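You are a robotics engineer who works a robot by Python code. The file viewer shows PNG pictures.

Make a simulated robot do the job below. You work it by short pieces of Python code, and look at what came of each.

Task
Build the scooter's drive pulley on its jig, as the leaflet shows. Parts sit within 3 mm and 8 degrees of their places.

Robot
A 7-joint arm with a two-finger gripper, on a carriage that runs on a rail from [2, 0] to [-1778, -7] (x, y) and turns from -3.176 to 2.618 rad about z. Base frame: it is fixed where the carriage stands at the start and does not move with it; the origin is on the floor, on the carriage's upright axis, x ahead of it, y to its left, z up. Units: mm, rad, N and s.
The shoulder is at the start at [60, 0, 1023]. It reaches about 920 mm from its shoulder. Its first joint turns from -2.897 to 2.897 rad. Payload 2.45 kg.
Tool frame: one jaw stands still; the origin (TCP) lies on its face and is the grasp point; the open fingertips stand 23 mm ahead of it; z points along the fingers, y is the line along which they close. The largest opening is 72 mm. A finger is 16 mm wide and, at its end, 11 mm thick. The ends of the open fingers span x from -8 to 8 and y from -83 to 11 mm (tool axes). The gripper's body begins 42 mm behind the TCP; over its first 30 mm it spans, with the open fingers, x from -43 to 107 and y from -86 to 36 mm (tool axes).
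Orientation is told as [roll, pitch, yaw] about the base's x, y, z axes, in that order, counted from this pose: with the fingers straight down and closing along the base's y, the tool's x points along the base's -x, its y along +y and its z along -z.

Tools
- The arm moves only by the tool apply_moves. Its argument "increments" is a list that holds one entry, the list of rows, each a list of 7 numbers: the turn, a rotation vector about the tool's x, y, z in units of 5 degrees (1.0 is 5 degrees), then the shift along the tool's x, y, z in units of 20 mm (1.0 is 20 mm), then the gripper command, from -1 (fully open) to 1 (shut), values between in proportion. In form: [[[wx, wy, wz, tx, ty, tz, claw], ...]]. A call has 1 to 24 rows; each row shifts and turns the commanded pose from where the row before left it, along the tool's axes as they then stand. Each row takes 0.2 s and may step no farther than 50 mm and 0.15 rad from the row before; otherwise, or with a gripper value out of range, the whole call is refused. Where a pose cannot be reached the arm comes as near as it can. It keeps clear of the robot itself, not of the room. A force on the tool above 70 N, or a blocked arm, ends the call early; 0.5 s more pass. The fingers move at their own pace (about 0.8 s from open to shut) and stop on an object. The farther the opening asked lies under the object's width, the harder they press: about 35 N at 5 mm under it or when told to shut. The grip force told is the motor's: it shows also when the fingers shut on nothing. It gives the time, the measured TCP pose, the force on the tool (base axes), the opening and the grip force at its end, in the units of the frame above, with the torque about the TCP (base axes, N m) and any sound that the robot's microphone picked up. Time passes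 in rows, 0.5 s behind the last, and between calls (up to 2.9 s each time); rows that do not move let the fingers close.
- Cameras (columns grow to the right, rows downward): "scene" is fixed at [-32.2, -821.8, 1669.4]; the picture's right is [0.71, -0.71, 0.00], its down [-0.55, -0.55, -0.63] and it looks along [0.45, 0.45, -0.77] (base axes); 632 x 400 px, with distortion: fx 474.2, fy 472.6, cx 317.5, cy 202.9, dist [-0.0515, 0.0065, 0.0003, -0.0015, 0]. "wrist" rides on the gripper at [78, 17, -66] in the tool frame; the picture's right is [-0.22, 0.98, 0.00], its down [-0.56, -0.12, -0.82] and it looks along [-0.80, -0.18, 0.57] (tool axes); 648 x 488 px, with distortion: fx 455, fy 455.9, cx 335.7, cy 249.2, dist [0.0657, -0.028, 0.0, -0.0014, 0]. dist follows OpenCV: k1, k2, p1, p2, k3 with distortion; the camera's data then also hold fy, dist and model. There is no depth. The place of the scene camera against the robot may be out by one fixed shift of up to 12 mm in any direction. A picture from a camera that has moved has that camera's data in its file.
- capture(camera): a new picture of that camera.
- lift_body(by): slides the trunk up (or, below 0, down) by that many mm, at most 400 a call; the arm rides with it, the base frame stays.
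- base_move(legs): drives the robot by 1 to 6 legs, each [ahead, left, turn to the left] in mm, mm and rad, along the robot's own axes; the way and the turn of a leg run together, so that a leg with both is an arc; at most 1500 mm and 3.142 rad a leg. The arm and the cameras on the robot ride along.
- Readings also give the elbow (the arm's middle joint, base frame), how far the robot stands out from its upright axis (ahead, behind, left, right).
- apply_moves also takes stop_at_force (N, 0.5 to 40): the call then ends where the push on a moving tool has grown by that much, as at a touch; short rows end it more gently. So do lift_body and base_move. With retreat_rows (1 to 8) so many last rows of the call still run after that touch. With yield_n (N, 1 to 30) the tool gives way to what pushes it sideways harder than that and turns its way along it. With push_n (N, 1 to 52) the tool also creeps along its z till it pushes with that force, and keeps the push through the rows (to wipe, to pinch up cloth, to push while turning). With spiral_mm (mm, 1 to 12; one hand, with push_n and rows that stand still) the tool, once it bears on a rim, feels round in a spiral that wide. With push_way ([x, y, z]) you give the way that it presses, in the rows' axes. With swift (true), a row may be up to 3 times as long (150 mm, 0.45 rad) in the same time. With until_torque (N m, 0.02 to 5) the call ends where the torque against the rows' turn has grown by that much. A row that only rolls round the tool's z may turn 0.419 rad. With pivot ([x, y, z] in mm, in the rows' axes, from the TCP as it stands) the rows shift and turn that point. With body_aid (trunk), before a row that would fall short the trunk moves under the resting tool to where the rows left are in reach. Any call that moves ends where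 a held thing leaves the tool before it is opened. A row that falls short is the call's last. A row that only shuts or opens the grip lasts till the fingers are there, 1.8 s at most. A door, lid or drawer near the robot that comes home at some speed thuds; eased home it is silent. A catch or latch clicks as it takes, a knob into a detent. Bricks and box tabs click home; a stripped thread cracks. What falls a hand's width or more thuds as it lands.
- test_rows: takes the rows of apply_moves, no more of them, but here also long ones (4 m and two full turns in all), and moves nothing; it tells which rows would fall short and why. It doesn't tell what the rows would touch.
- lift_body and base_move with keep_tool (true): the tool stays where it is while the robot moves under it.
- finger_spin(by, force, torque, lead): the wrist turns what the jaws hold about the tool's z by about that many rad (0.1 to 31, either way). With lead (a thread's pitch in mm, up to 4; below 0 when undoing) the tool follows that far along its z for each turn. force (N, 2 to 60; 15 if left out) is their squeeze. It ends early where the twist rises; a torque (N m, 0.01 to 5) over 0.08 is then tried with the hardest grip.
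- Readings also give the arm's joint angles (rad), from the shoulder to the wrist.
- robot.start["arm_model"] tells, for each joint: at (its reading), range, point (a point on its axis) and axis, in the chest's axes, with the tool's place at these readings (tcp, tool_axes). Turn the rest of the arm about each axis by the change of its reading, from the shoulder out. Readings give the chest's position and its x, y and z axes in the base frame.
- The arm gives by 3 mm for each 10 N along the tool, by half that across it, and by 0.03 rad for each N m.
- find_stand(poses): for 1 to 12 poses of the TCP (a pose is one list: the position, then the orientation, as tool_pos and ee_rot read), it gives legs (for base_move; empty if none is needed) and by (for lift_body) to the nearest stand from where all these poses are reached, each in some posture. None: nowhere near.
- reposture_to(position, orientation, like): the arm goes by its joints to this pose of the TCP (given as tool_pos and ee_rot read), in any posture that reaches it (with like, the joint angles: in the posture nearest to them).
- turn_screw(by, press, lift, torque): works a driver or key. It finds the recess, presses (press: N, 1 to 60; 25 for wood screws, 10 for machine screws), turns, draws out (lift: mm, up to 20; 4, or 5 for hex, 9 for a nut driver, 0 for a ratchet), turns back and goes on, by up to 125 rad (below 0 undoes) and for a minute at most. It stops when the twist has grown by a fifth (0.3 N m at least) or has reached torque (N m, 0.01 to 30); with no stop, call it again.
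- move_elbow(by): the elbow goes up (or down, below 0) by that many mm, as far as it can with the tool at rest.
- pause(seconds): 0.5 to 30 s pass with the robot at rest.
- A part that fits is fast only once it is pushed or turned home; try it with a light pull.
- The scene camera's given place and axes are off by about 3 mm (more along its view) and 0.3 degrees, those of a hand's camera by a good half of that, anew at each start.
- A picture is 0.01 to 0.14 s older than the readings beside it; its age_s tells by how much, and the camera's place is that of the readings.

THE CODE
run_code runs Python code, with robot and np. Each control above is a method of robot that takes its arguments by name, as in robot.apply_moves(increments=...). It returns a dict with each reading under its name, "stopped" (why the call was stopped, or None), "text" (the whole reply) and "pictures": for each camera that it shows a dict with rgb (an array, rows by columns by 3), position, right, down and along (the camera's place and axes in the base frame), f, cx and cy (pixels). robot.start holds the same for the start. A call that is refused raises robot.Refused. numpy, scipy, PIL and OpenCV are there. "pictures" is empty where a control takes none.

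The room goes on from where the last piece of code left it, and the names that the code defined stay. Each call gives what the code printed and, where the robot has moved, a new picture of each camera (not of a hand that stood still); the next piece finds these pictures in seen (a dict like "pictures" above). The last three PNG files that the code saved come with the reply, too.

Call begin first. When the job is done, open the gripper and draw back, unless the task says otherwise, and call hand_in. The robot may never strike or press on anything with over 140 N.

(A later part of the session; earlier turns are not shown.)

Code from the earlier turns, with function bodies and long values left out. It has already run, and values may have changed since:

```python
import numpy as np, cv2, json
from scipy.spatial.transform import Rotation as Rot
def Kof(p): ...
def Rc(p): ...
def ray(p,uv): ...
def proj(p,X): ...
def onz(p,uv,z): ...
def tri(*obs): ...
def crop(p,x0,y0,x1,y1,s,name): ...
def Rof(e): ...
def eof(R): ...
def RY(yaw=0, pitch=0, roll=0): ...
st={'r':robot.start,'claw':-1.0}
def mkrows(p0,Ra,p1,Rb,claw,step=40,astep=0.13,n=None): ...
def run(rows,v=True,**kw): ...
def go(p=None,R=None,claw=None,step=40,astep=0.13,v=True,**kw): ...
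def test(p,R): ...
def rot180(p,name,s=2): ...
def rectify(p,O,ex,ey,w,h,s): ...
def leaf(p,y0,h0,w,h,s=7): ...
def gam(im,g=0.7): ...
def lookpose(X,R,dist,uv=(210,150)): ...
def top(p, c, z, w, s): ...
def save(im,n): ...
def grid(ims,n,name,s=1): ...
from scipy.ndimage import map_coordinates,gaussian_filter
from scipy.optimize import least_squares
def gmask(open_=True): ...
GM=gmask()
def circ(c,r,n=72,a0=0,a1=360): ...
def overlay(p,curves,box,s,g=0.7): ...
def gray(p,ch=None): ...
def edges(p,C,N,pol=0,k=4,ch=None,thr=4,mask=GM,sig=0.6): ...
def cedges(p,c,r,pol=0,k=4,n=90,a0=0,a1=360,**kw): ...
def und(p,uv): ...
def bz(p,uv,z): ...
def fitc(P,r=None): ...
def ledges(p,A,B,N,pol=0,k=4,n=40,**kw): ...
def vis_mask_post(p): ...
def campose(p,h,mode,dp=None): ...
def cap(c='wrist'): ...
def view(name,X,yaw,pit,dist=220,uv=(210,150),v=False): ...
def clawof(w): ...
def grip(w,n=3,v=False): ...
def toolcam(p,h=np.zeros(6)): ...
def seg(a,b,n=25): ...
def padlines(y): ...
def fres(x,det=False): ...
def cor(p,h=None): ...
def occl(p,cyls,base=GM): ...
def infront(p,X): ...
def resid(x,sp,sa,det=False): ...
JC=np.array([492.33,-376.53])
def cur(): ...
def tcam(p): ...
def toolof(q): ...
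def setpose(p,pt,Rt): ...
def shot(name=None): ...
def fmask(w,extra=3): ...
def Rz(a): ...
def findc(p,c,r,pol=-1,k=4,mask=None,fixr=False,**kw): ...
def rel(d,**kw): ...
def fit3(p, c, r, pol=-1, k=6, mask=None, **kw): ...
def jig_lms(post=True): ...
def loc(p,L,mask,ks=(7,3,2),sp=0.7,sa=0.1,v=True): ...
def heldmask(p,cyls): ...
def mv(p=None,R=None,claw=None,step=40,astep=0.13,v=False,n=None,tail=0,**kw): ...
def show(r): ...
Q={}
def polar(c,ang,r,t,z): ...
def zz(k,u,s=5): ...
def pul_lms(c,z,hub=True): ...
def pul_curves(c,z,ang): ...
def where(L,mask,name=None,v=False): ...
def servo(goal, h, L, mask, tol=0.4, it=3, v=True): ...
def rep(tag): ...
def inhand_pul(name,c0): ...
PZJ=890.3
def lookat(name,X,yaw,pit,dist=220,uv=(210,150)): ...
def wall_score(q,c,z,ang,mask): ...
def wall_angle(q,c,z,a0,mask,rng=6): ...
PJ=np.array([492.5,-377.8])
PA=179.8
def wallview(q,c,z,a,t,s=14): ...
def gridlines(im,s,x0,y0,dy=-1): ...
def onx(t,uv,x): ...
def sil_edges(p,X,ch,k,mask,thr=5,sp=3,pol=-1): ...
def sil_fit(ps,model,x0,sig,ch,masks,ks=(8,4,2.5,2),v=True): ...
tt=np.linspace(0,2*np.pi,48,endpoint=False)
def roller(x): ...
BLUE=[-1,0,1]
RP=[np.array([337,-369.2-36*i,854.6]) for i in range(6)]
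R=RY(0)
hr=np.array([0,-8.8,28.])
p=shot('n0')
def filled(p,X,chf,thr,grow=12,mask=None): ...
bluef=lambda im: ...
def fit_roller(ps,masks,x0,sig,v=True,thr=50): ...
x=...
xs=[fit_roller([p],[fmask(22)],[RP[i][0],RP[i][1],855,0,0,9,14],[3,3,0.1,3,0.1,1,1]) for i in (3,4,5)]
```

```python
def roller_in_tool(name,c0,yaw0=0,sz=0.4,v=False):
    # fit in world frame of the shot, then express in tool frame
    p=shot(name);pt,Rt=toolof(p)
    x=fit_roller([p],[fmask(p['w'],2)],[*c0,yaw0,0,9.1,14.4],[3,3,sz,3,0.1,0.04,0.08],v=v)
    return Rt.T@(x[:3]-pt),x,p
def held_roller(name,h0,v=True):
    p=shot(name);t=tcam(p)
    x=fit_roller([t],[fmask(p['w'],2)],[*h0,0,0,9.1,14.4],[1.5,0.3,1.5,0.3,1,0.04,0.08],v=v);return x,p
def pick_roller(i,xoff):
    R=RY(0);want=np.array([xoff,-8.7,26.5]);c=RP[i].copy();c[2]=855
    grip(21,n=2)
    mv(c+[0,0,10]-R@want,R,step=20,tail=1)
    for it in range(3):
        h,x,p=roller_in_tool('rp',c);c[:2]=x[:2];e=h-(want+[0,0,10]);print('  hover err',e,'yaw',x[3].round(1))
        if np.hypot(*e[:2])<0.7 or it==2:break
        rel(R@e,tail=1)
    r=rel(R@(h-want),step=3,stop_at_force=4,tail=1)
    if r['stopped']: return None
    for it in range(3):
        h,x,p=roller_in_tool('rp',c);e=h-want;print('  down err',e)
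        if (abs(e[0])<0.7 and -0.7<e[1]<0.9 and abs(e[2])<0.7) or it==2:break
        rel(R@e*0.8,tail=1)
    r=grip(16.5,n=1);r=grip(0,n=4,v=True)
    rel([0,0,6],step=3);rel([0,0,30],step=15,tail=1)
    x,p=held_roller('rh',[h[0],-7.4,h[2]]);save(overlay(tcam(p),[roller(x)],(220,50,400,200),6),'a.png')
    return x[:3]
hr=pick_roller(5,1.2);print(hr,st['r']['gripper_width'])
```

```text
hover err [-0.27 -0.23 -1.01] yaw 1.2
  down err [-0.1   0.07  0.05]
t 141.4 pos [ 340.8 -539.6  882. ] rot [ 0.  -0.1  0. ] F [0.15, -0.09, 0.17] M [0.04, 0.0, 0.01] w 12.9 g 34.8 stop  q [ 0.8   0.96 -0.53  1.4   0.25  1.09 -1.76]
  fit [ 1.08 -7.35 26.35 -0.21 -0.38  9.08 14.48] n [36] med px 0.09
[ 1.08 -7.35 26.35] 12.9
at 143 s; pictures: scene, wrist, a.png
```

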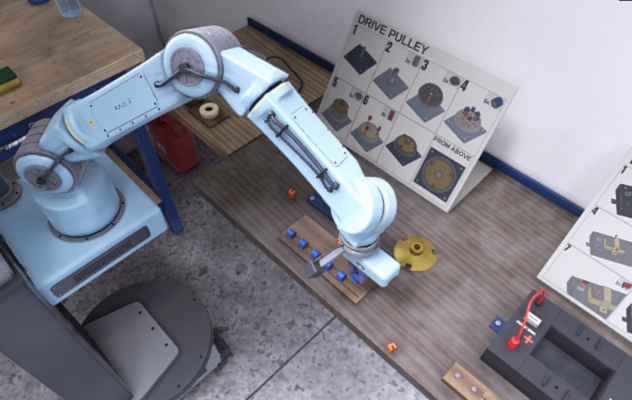

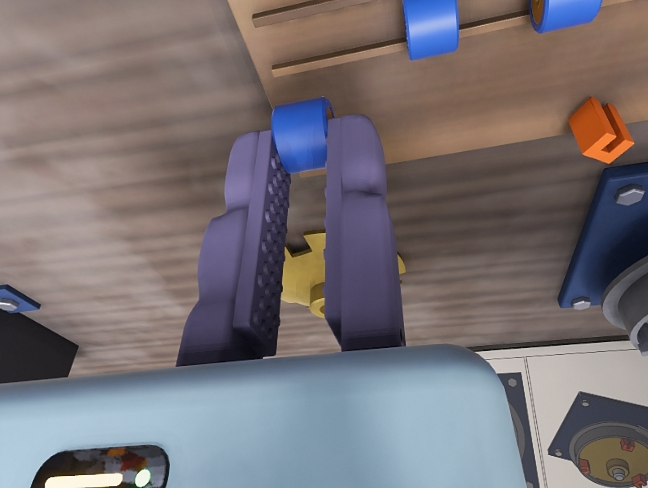

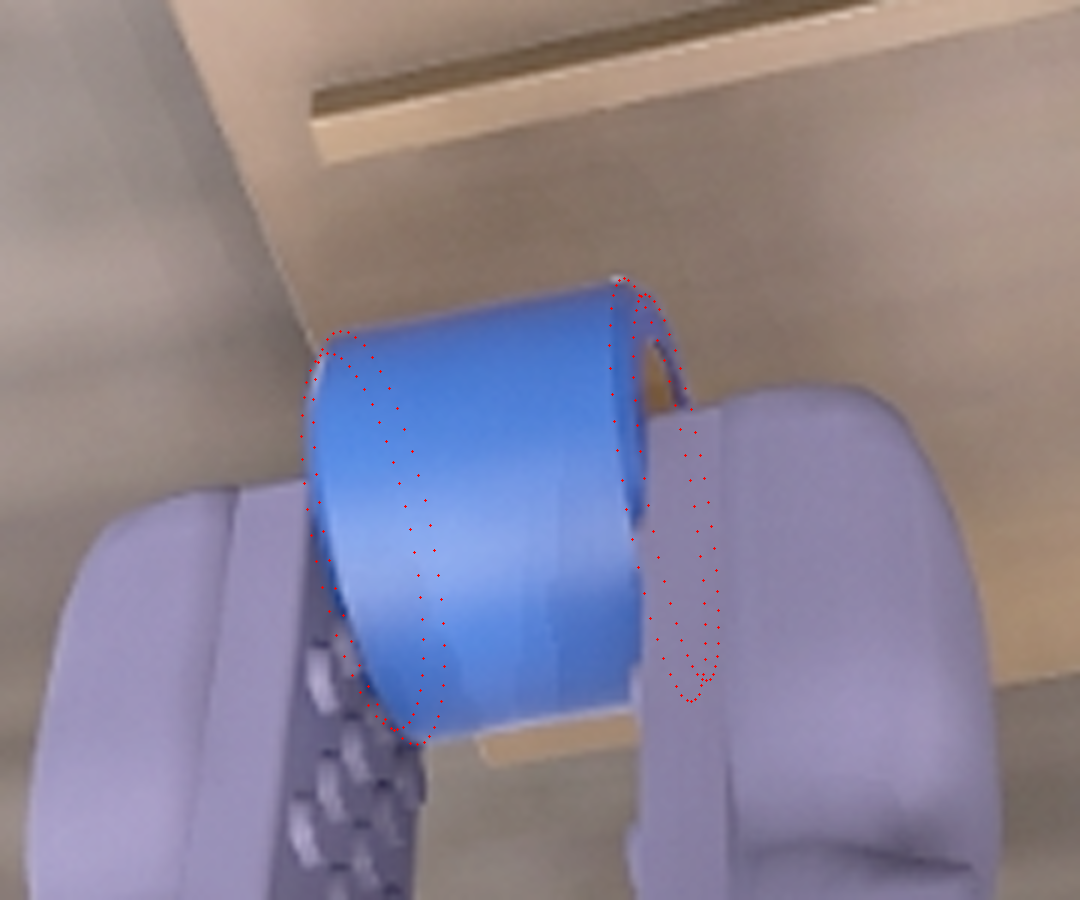

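```python
PLACED=[]
def curyaw():
    return st.get('yaw',0.0)
def turnto(P,yaw,step=30):
    # move with an explicit yaw path (may exceed 180 deg)
    y0=st.get('yaw',0.0);p0=st['p'].copy();n=max(1,int(np.ceil(abs(yaw-y0)/100)))
    for i in range(1,n+1):
        r=mv(p0+(np.array(P)-p0)*i/n,RY(y0+(yaw-y0)*i/n),step=step,astep=0.12)
        if r['stopped']: raise RuntimeError('stopped')
    st['yaw']=yaw
def rollmodel_at(a,r=26,z=-10.8,t=0): return roller([*polar(PJ,a,r,t,PZJ+z),a,0,9.1,14.4])
def pmask(p,h=None):
    m=occl(p,[(JC,12.5,890,893),(JC,8,890,919)],fmask(p['w']))
    if h is not None: cv2.fillConvexPoly(m,cv2.convexHull(proj(tcam(p),roller([*h,0,0,10,16])).astype('i4')),1)
    for a in PLACED: cv2.fillConvexPoly(m,cv2.convexHull(proj(p,roller([*polar(PJ,a,26,0,PZJ-10.8),a,0,10,17])).astype('i4')),1)
    return m
def hover_roller(h,da,yaw):
    global PA
    a=PA+da;R=RY(yaw+PA-180);L=pul_lms(PJ,PZJ)
    mv([st['p'][0],st['p'][1],985],step=30)
    turnto(polar(PJ,a,27.4,0,985-26.5)-R@h,yaw+PA-180)
    mv(polar(PJ,a,27.4,0,PZJ+14)-R@h,step=20,tail=1)
    pt,Rt=where(L,lambda p:pmask(p,h),v=True);q=st['q'];an,sc=wall_angle(q,PJ,PZJ,PA,pmask(q,h));print('  pulley angle',an,sc)
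    if sc>8 and abs(an-PA)>0.3:
        PA=an;a=PA+da;turnto(polar(PJ,a,27.4,0,PZJ+14)-RY(yaw+PA-180)@h+(st['p']-pt),yaw+PA-180)
    e=servo(polar(PJ,a,27.4,0,PZJ+9),h,L,lambda p:pmask(p,h),tol=0.7,it=2)
    q=st['q'];save(overlay(q,pul_curves(PJ,PZJ,PA),(120,0,470,260),4),'a.png');return e
st['yaw']=0.
e=hover_roller(hr,30,30)
```

```text
c 82 0.01 0.03;   c 83 -0.03 0.04;   c 4 -0.03 0.04;
   corr [-0.62  0.66  1.01  0.03  0.08  0.  ]
  pulley angle 179.8 31.43294998569451
  servo err [-0.13  0.46 -5.84] rot [ 0.22 -0.04 -0.03]
  servo err [-0.2   0.46 -0.29] rot [ 0.22 -0.06  0.02]
at 148 s; pictures: scene, wrist, a.png
```

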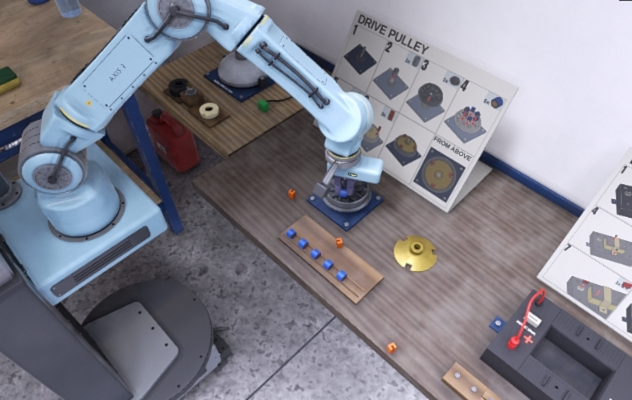

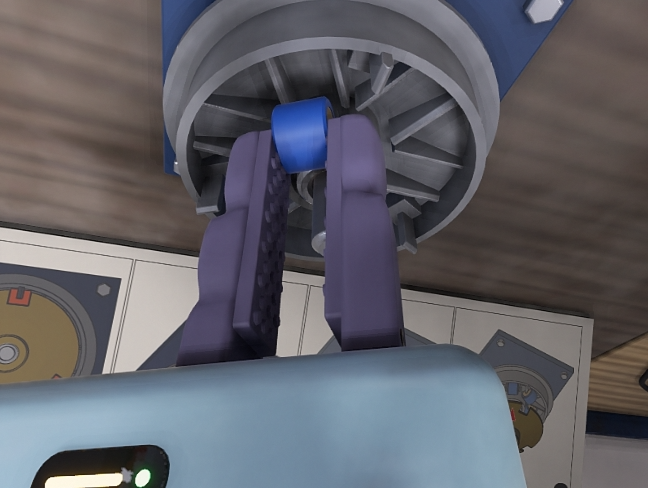

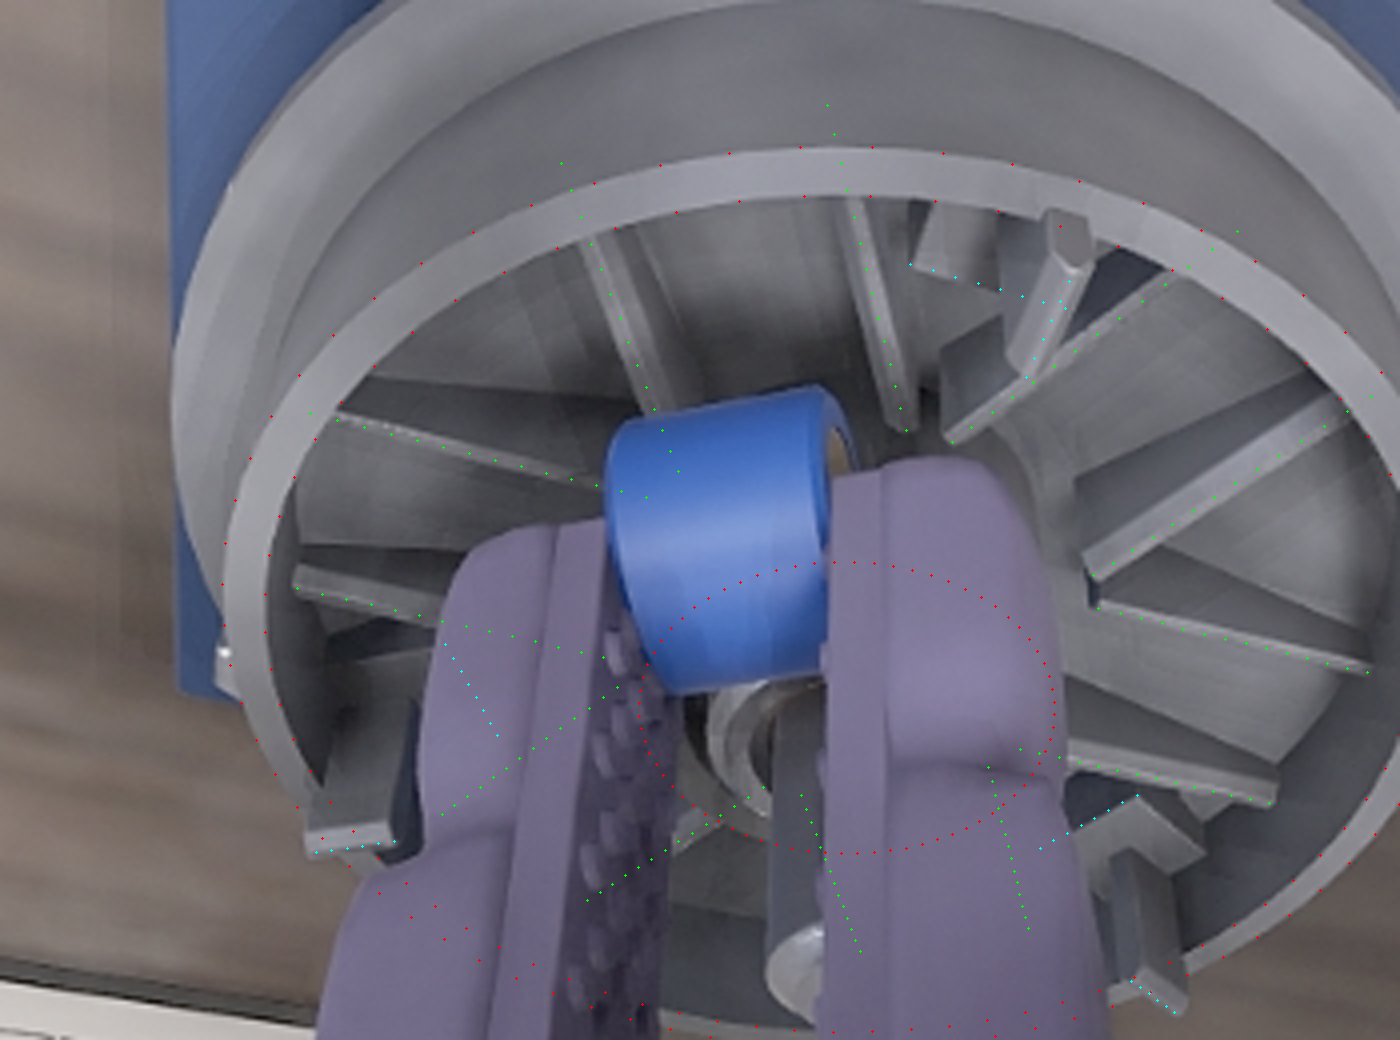

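```python
def lower_roller(h,da,zend,e):
    a=PA+da;L=pul_lms(PJ,PZJ);mk=lambda p:pmask(p,h)
    r=rel([e[0]*.5,e[1]*.5,-8.5+e[2]],step=3,stop_at_force=3,tail=1)
    if r['stopped']:return r
    e=servo(polar(PJ,a,27.4,0,PZJ+0.5),h,L,mk,tol=0.6,it=3)
    r=rel([e[0]*.5,e[1]*.5,zend-0.5+e[2]],step=1.5,stop_at_force=3,tail=3,v=True)
    pt,Rt=where(L,mk);c=pt+Rt@h;print('  roller at (r,t,z)',Rz(a).T@(c-[*PJ,PZJ]))
    return r
r=lower_roller(hr,30,-9.3,e)
```

```text
servo err [0.17 1.11 1.12] rot [ 0.25 -0.01 -0.05]
  servo err [ 0.21 -0.36  0.09] rot [ 0.24 -0.02 -0.02]
t 151.8 pos [ 466.3 -384.2  907.4] rot [ 0.1 -0.2 29.7] F [0.16, -0.22, 0.05] M [0.0, 0.01, 0.03] w 12.9 g 35.3 stop  q [ 0.49  0.79 -0.42  1.61  0.15  0.97 -1.86]
  roller at (r,t,z) [27.44 -0.44 -8.49]
at 152 s; pictures: scene, wrist
```

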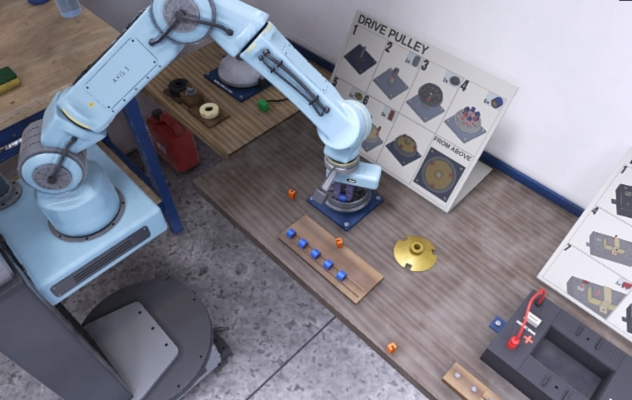

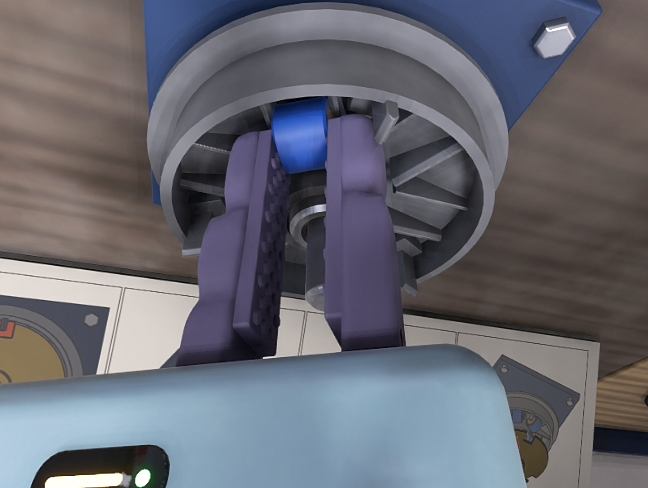

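```python
def release_roller(da):
    a=PA+da
    r=grip(18,n=4,v=True)
    rel([0,0,12],step=4,stop_at_force=5);rel([0,0,22],step=12,tail=1);PLACED.append(a)
    pt,Rt=where(pul_lms(PJ,PZJ),pmask);q=st['q']
    x=fit_roller([q],[fmask(q['w'],2)],[*polar(PJ,a,26,0,PZJ-10.8),a,0,9.1,14.4],[2,2,1.5,5,2,.04,.08],thr=65);print('  settled (r,t,z)',Rz(a).T@(x[:3]-[*PJ,PZJ]),'yaw',(x[3]-a).round(1))
    u=proj(q,x[:3])[0].astype(int);x0=max(0,u[0]-130);y0=max(0,u[1]-80)
    save(overlay(q,[roller(x)],(x0,y0,x0+260,y0+200),5),'b.png')
release_roller(30)
```

```text
t 153.0 pos [ 466.3 -384.3  907.4] rot [ 0.1 -0.1 29.7] F [-0.09, -0.09, -0.19] M [-0.01, 0.01, -0.02] w 17.4 g 0.1 stop  q [ 0.49  0.79 -0.42  1.61  0.15  0.97 -1.86]
  fit [ 469.81 -390.54  880.42  209.28    0.27    9.1    14.41] n [73] med px 0.22
  settled (r,t,z) [26.02 -0.22 -9.88] yaw -0.5
at 155 s; pictures: scene, wrist, b.png
```

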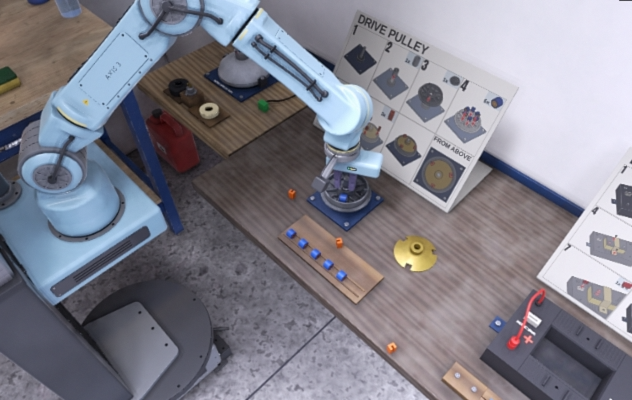

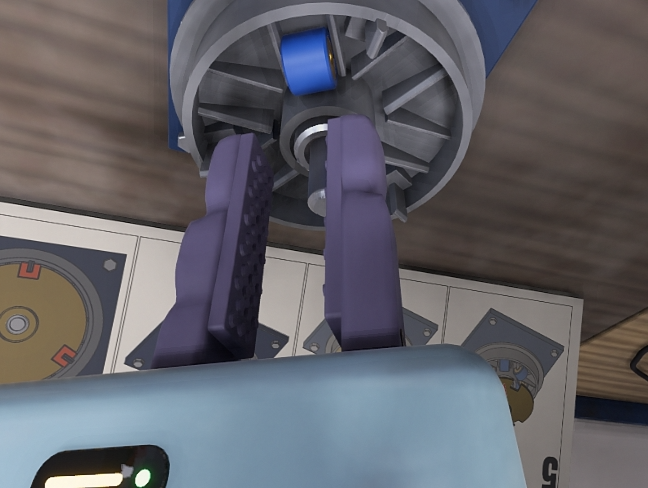

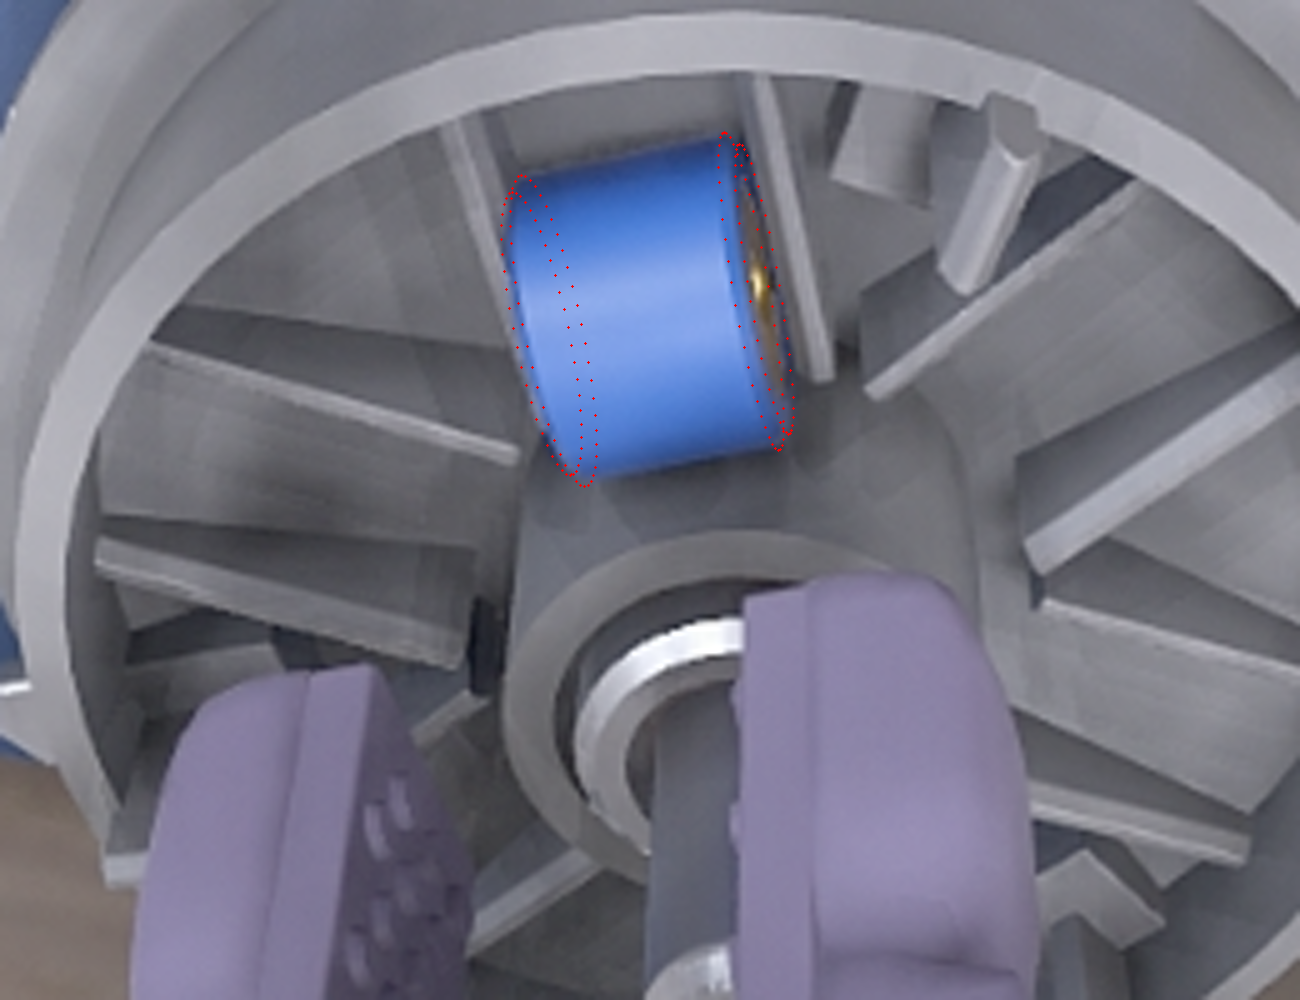

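```python
def to_roller(i):
    mv([st['p'][0],st['p'][1],975],step=25);turnto([RP[i][0],RP[i][1]+8,960],0.)
to_roller(4);hr=pick_roller(4,1.2);print(hr)
assert hr is not None and abs(hr[2]-26.5)<1.5 and 11<st['r']['gripper_width']<14.5
e=hover_roller(hr,-90,-90);r=lower_roller(hr,-90,-8.8,e)
```

```text
hover err [-1.29 -0.43  0.76] yaw 1.8
  hover err [ 0.62  1.02 -1.05] yaw 0.9
  hover err [-0.93 -0.11  1.26] yaw 0.5
  down err [ 0.91  0.02 -0.95]
  down err [ 0.22 -0.66 -1.06]
  down err [-0.83 -0.02  0.42]
t 164.3 pos [ 339.  -504.2  882.8] rot [0.1 0.  0. ] F [0.06, 0.09, 0.09] M [0.01, -0.01, -0.01] w 12.8 g 34.8 stop  q [ 0.74  0.89 -0.53  1.55  0.28  1.   -1.74]
  fit [ 0.57 -7.37 26.75 -0.07 -0.42  9.09 14.43] n [36] med px 0.09
[ 0.57 -7.37 26.75]
   c 80 0.02 0.03;   c 76 -0.02 0.04;
   corr [ 0.3  -0.96  1.34 -0.   -0.02  0.  ]
  pulley angle 178.4 42.3739144336841
  servo err [ 0.02  0.38 -5.12] rot [-0.18  0.14  0.19]
  servo err [ 0.42 -1.02  0.25] rot [-0.17  0.21  0.19]
  servo err [-0.42  0.19 -0.6 ] rot [-0.24  0.18  0.2 ]
  servo err [ 0.25  0.87 -0.23] rot [-0.2   0.13  0.17]
  servo err [0.85 0.08 1.06] rot [-0.23  0.17  0.19]
  servo err [-0.57  0.11  0.02] rot [-0.2   0.18  0.27]
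t 178.0 pos [ 501.1 -348.5  907.8] rot [ -0.2  -0.1 -91.4] F [-0.21, -0.23, -0.21] M [0.02, -0.02, 0.02] w 12.8 g 35.2 stop  q [ 0.09  1.02 -1.03  1.6   0.59  1.3  -0.14]
  roller at (r,t,z) [27.76 -0.43 -8.59]
at 178 s; pictures: scene, wrist, a.png
```

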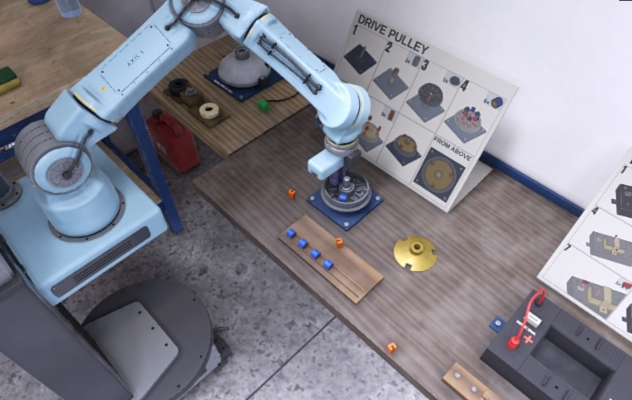

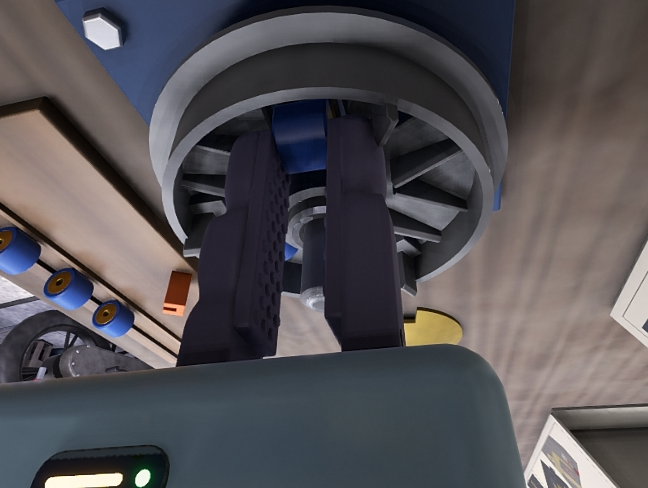

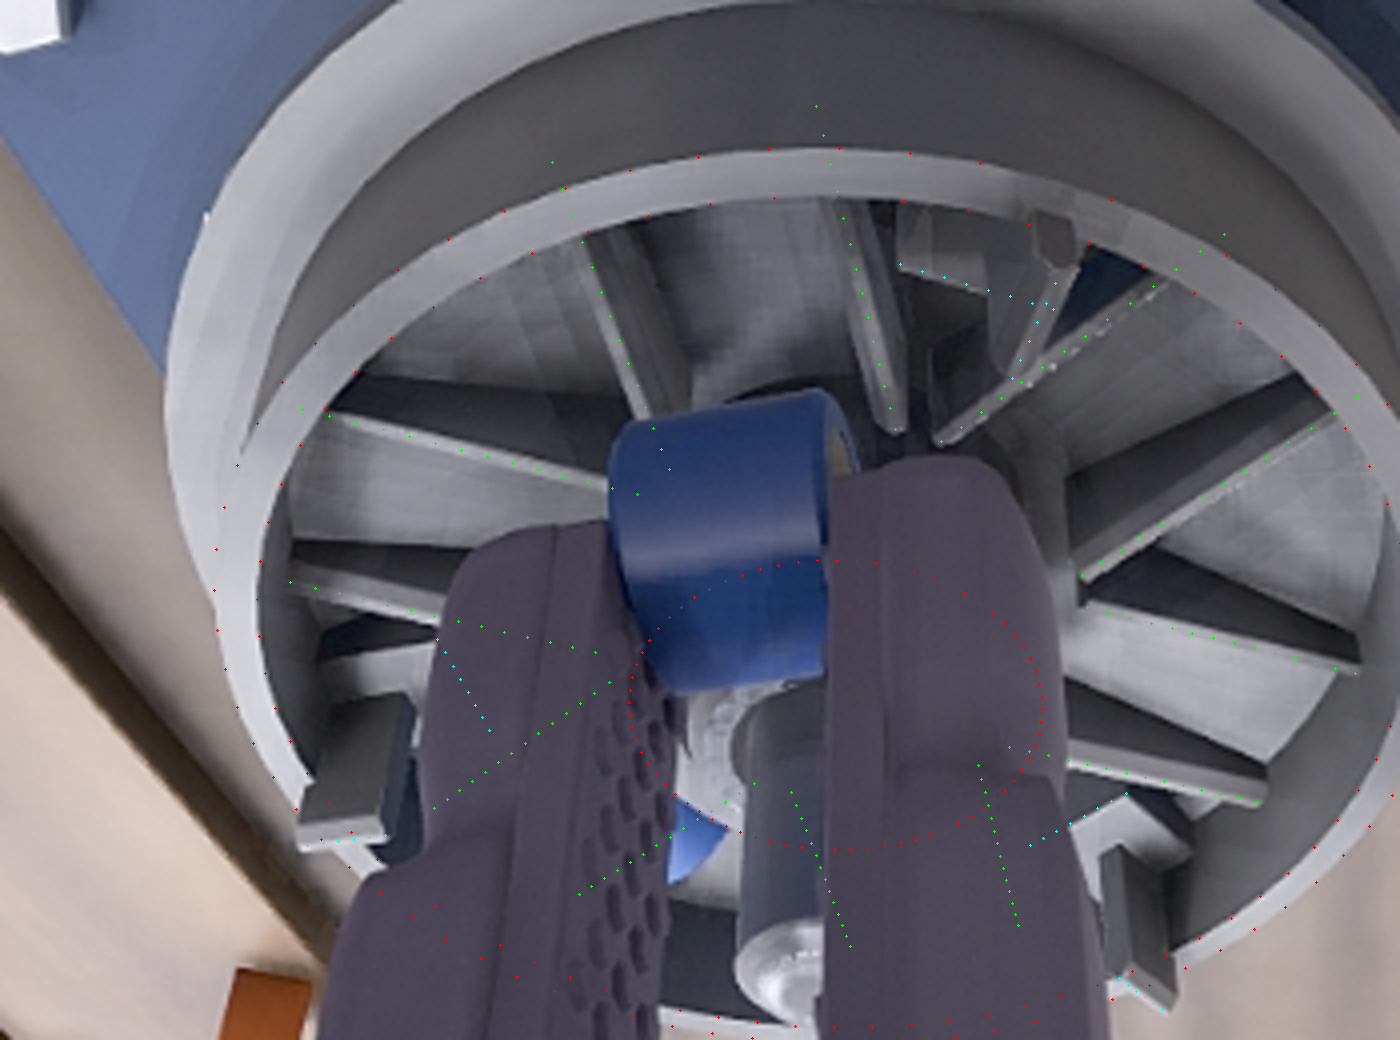

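```python
release_roller(-90)
to_roller(3);hr=pick_roller(3,1.5);print(hr)
assert hr is not None and abs(hr[2]-26.5)<1.5 and 11<st['r']['gripper_width']<14.5
mv([st['p'][0],st['p'][1],985],step=30)
turnto([480,-400,985],-100);show(st['r'])
R=RY(-211.6);P=polar(PJ,PA+150,27.4,0,PZJ-9)-R@hr
rows=mkrows(st['p'],st['R'],P+[0,0,80],R,st['claw'],n=16)+mkrows(P+[0,0,80],R,P,R,st['claw'],n=4)
print(robot.test_rows(increments=[rows])['text'])
```

```text
t 179.2 pos [ 501.1 -348.5  907.8] rot [ -0.2  -0.1 -91.4] F [-0.04, 0.11, -0.28] M [-0.02, 0.0, 0.0] w 17.4 g 0.2 stop  q [ 0.09  1.02 -1.03  1.6   0.59  1.3  -0.14]
  fit [ 498.74 -337.48  904.39   97.52    4.36    9.12   14.41] n [42] med px 0.49
  settled (r,t,z) [40.48 -5.11 14.09] yaw 9.1
  hover err [-2.04  0.27 -0.98] yaw 0.6
  hover err [ 0.16 -0.58  0.45] yaw 0.5
  down err [1.41 0.47 0.09]
  down err [-0.3  -0.36 -0.28]
t 191.6 pos [ 338.9 -467.6  881.8] rot [-0.2 -0.1  0.3] F [-0.1, -0.24, -0.14] M [0.0, -0.03, 0.0] w 12.9 g 35.4 stop  q [ 0.68  0.83 -0.54  1.69  0.34  0.91 -1.74]
  fit [ 1.17 -7.38 26.12 -0.01 -0.86  9.1  14.42] n [35] med px 0.07
[ 1.17 -7.38 26.12]
t 197.8 pos [ 481.1 -400.5  984.3] rot [ -0.2  -0.3 -99.9] F [0.1, -1.1, 0.4] M [0.04, -0.01, 0.01] w 12.9 g 35.9 stop  q [ 0.18  0.97 -1.12  1.45  0.44  1.51 -0.08]
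every row is in reach
at 198 s; pictures: scene, wrist, b.png, a.png
```

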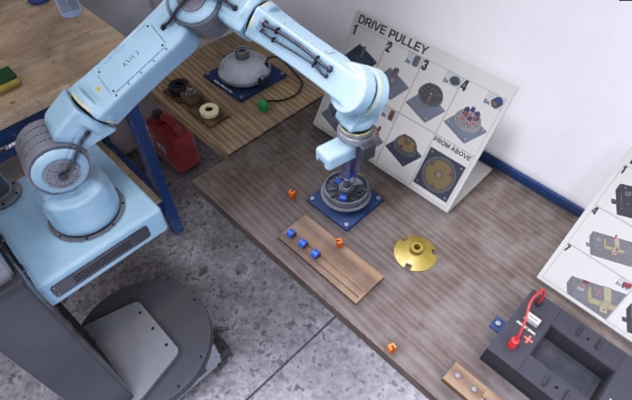

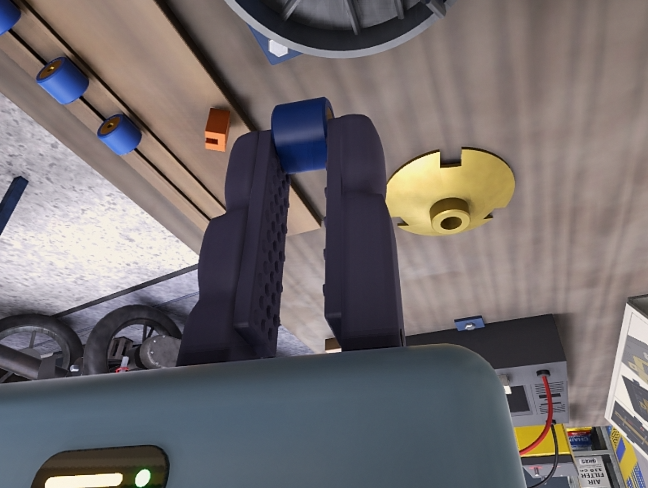

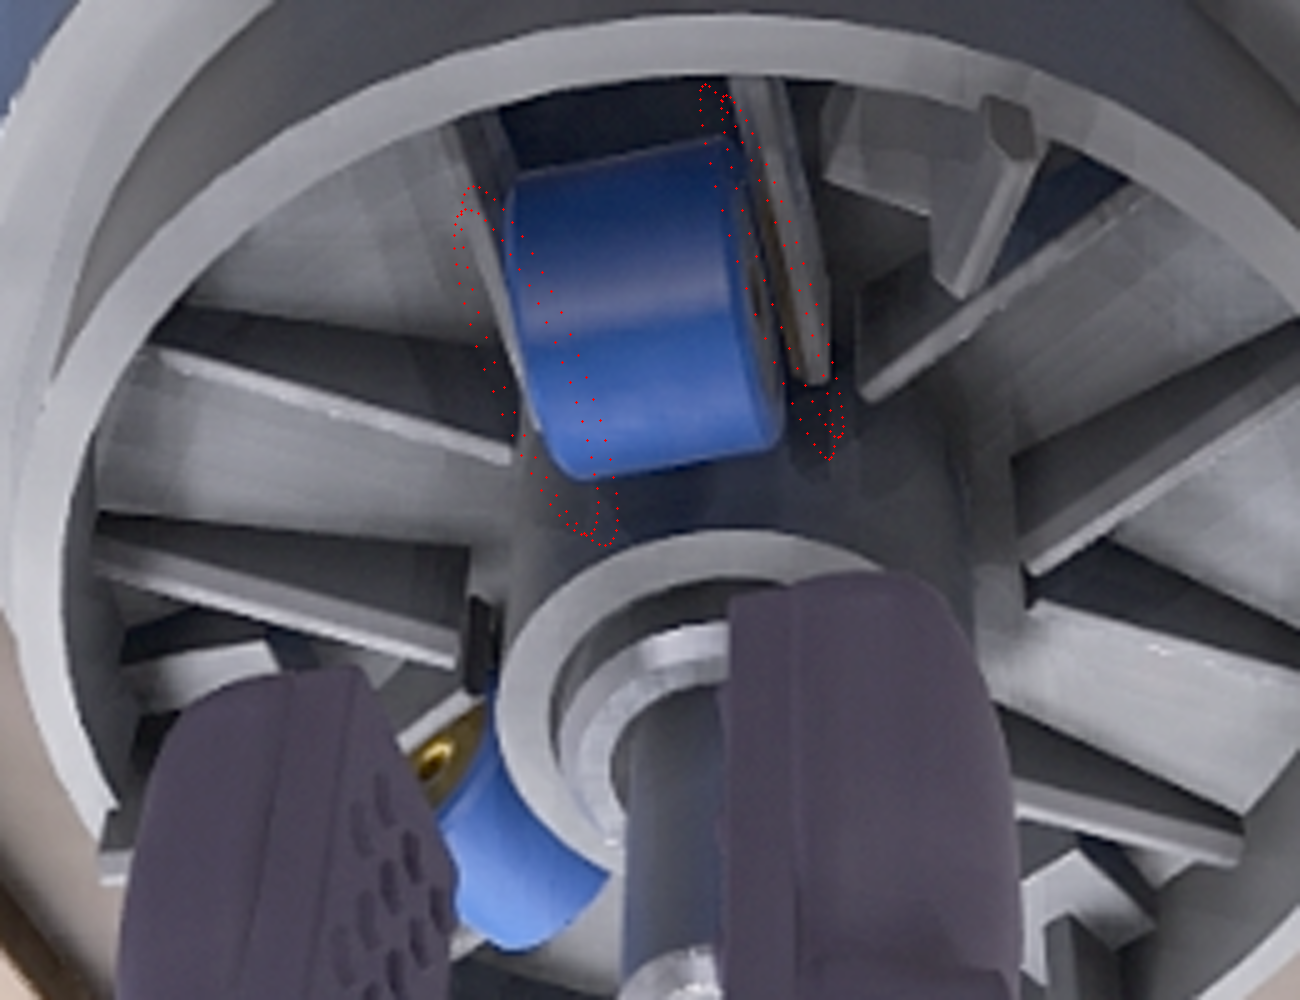

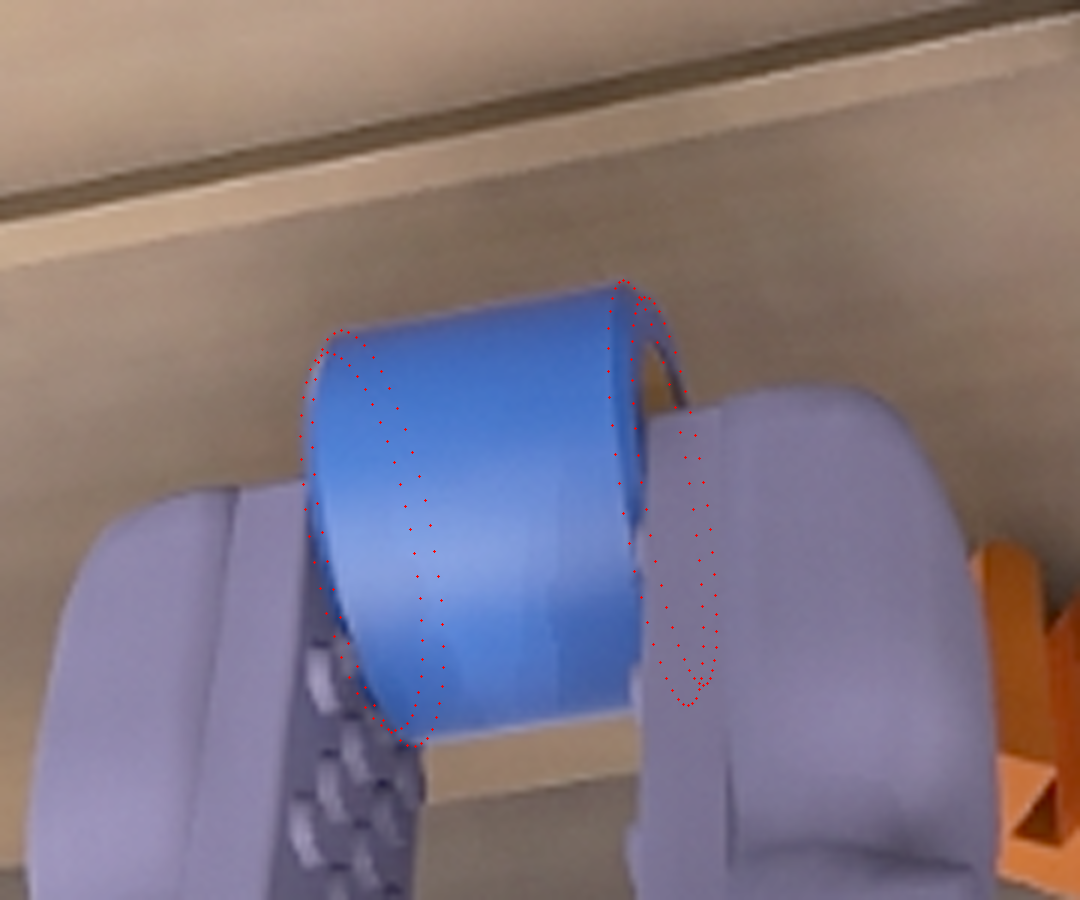

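```python
e=hover_roller(hr,150,-210);r=lower_roller(hr,150,-8.8,e);print(st['r']['elbow'])
```

```text
c 71 0.02 0.04;   c 82 -0.02 0.04;
   corr [-1.06 -1.14  0.23 -0.03  0.03  0.  ]
  pulley angle 177.4 52.33558393921657
  servo err [ 0.09 -0.09 -4.66] rot [-0.18  0.26  0.34]
  servo err [-0.59 -0.69  0.79] rot [-0.12  0.25  0.3 ]
  servo err [ 0.19  0.05 -0.3 ] rot [-0.11  0.26  0.28]
  servo err [-0.28  0.7  -0.27] rot [-0.15  0.26  0.22]
  servo err [0.28 0.06 0.05] rot [-0.16  0.27  0.27]
t 209.5 pos [ 512.6 -395.6  906.8] rot [  0.2  -0.1 147.8] F [0.15, 0.08, -0.61] M [0.01, 0.01, -0.03] w 12.9 g 35.2 stop  q [ 0.09  1.44 -1.58  1.42  0.8   1.95  1.56]
  roller at (r,t,z) [26.77  0.64 -8.52]
[456.0, -75.1, 1074.5]
at 210 s; pictures: scene, wrist, a.png
```

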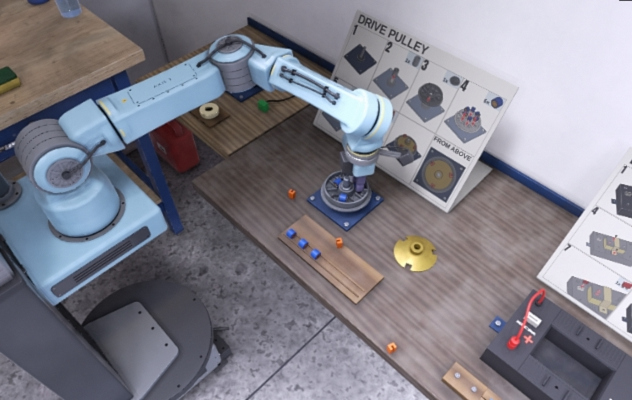

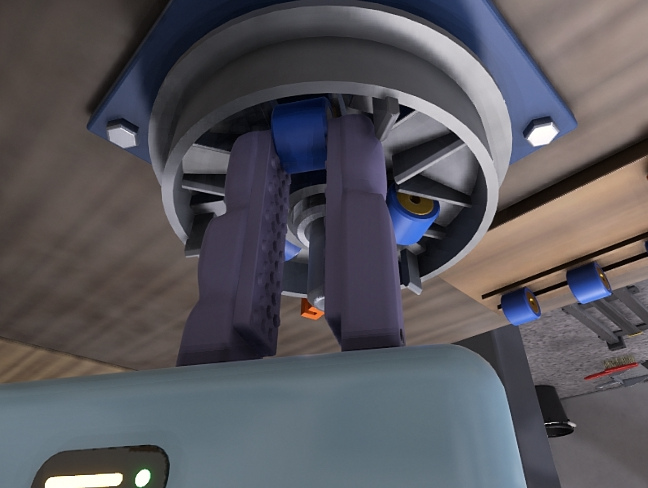

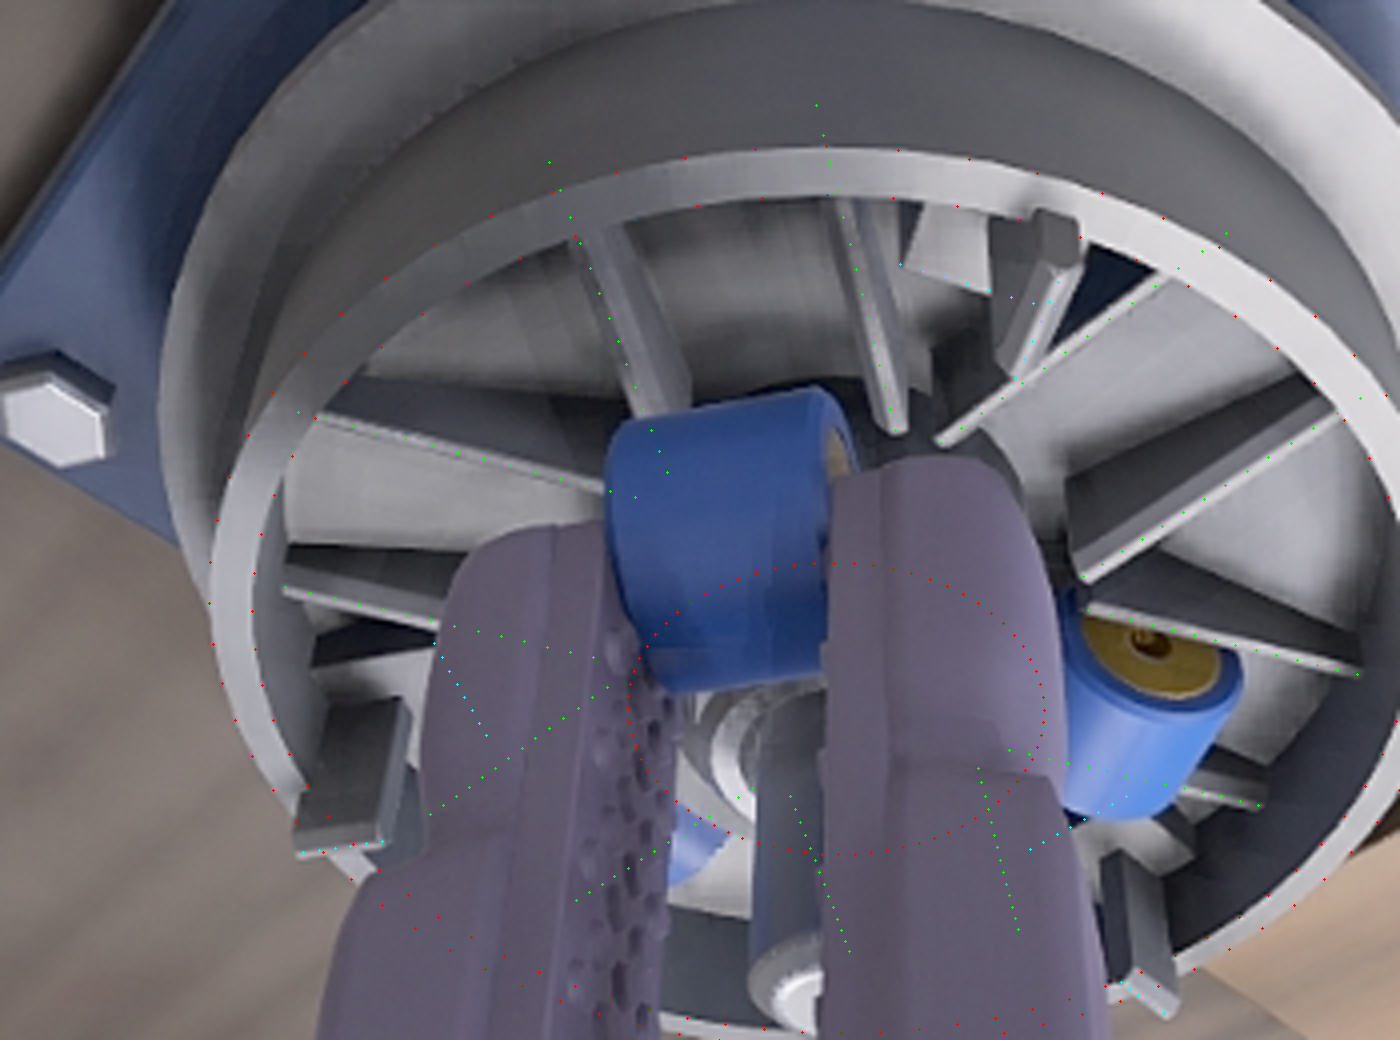

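```python
def release_roller(da):
    a=PA+da
    r=grip(18,n=4,v=True)
    rel([0,0,12],step=4,stop_at_force=5);rel([0,0,22],step=12,tail=1);PLACED.append(a)
    pt,Rt=where(pul_lms(PJ,PZJ),pmask);q=st['q'];an,sc=wall_angle(q,PJ,PZJ,PA,pmask(q));print('  pulley angle',an)
    X=roller([*polar(PJ,an+da,26,0,PZJ-10.2),an+da,0,9,14])
    u=proj(q,X.mean(0))[0].astype(int);x0=max(0,u[0]-130);y0=max(0,u[1]-90)
    save(overlay(q,[X],(x0,y0,x0+260,y0+200),5),'b.png')
release_roller(150)
mv([st['p'][0],st['p'][1],985],step=25);turnto([440,-400,985],-100);print(st['r']['elbow'])
r=robot.move_elbow(by=200);st['r']=r;show(r);print(r['elbow'],cur()[0]-st['p'])
```

```text
t 210.9 pos [ 512.6 -395.6  906.8] rot [  0.2  -0.1 147.8] F [-0.22, -0.24, -0.13] M [-0.01, -0.02, -0.02] w 17.6 g 0.1 stop  q [ 0.09  1.44 -1.58  1.42  0.8   1.95  1.56]
  pulley angle 177.4
[378.5, -95.6, 1253.9]
t 219.5 pos [ 440.9 -402.1  986.3] rot [  0.2  -0.2 -99.9] F [0.1, 0.5, -0.1] M [0.02, -0.02, -0.02] w 17.6 g 0.0 stop  q [ 0.55  0.66 -0.41  1.58 -0.    1.13  0.38]
   >> out of reach, approached as far as the arm can: row 1
[287.0, -159.0, 1321.8] [ 0.9 -2.1  1.3]
at 220 s; pictures: scene, wrist, b.png
```

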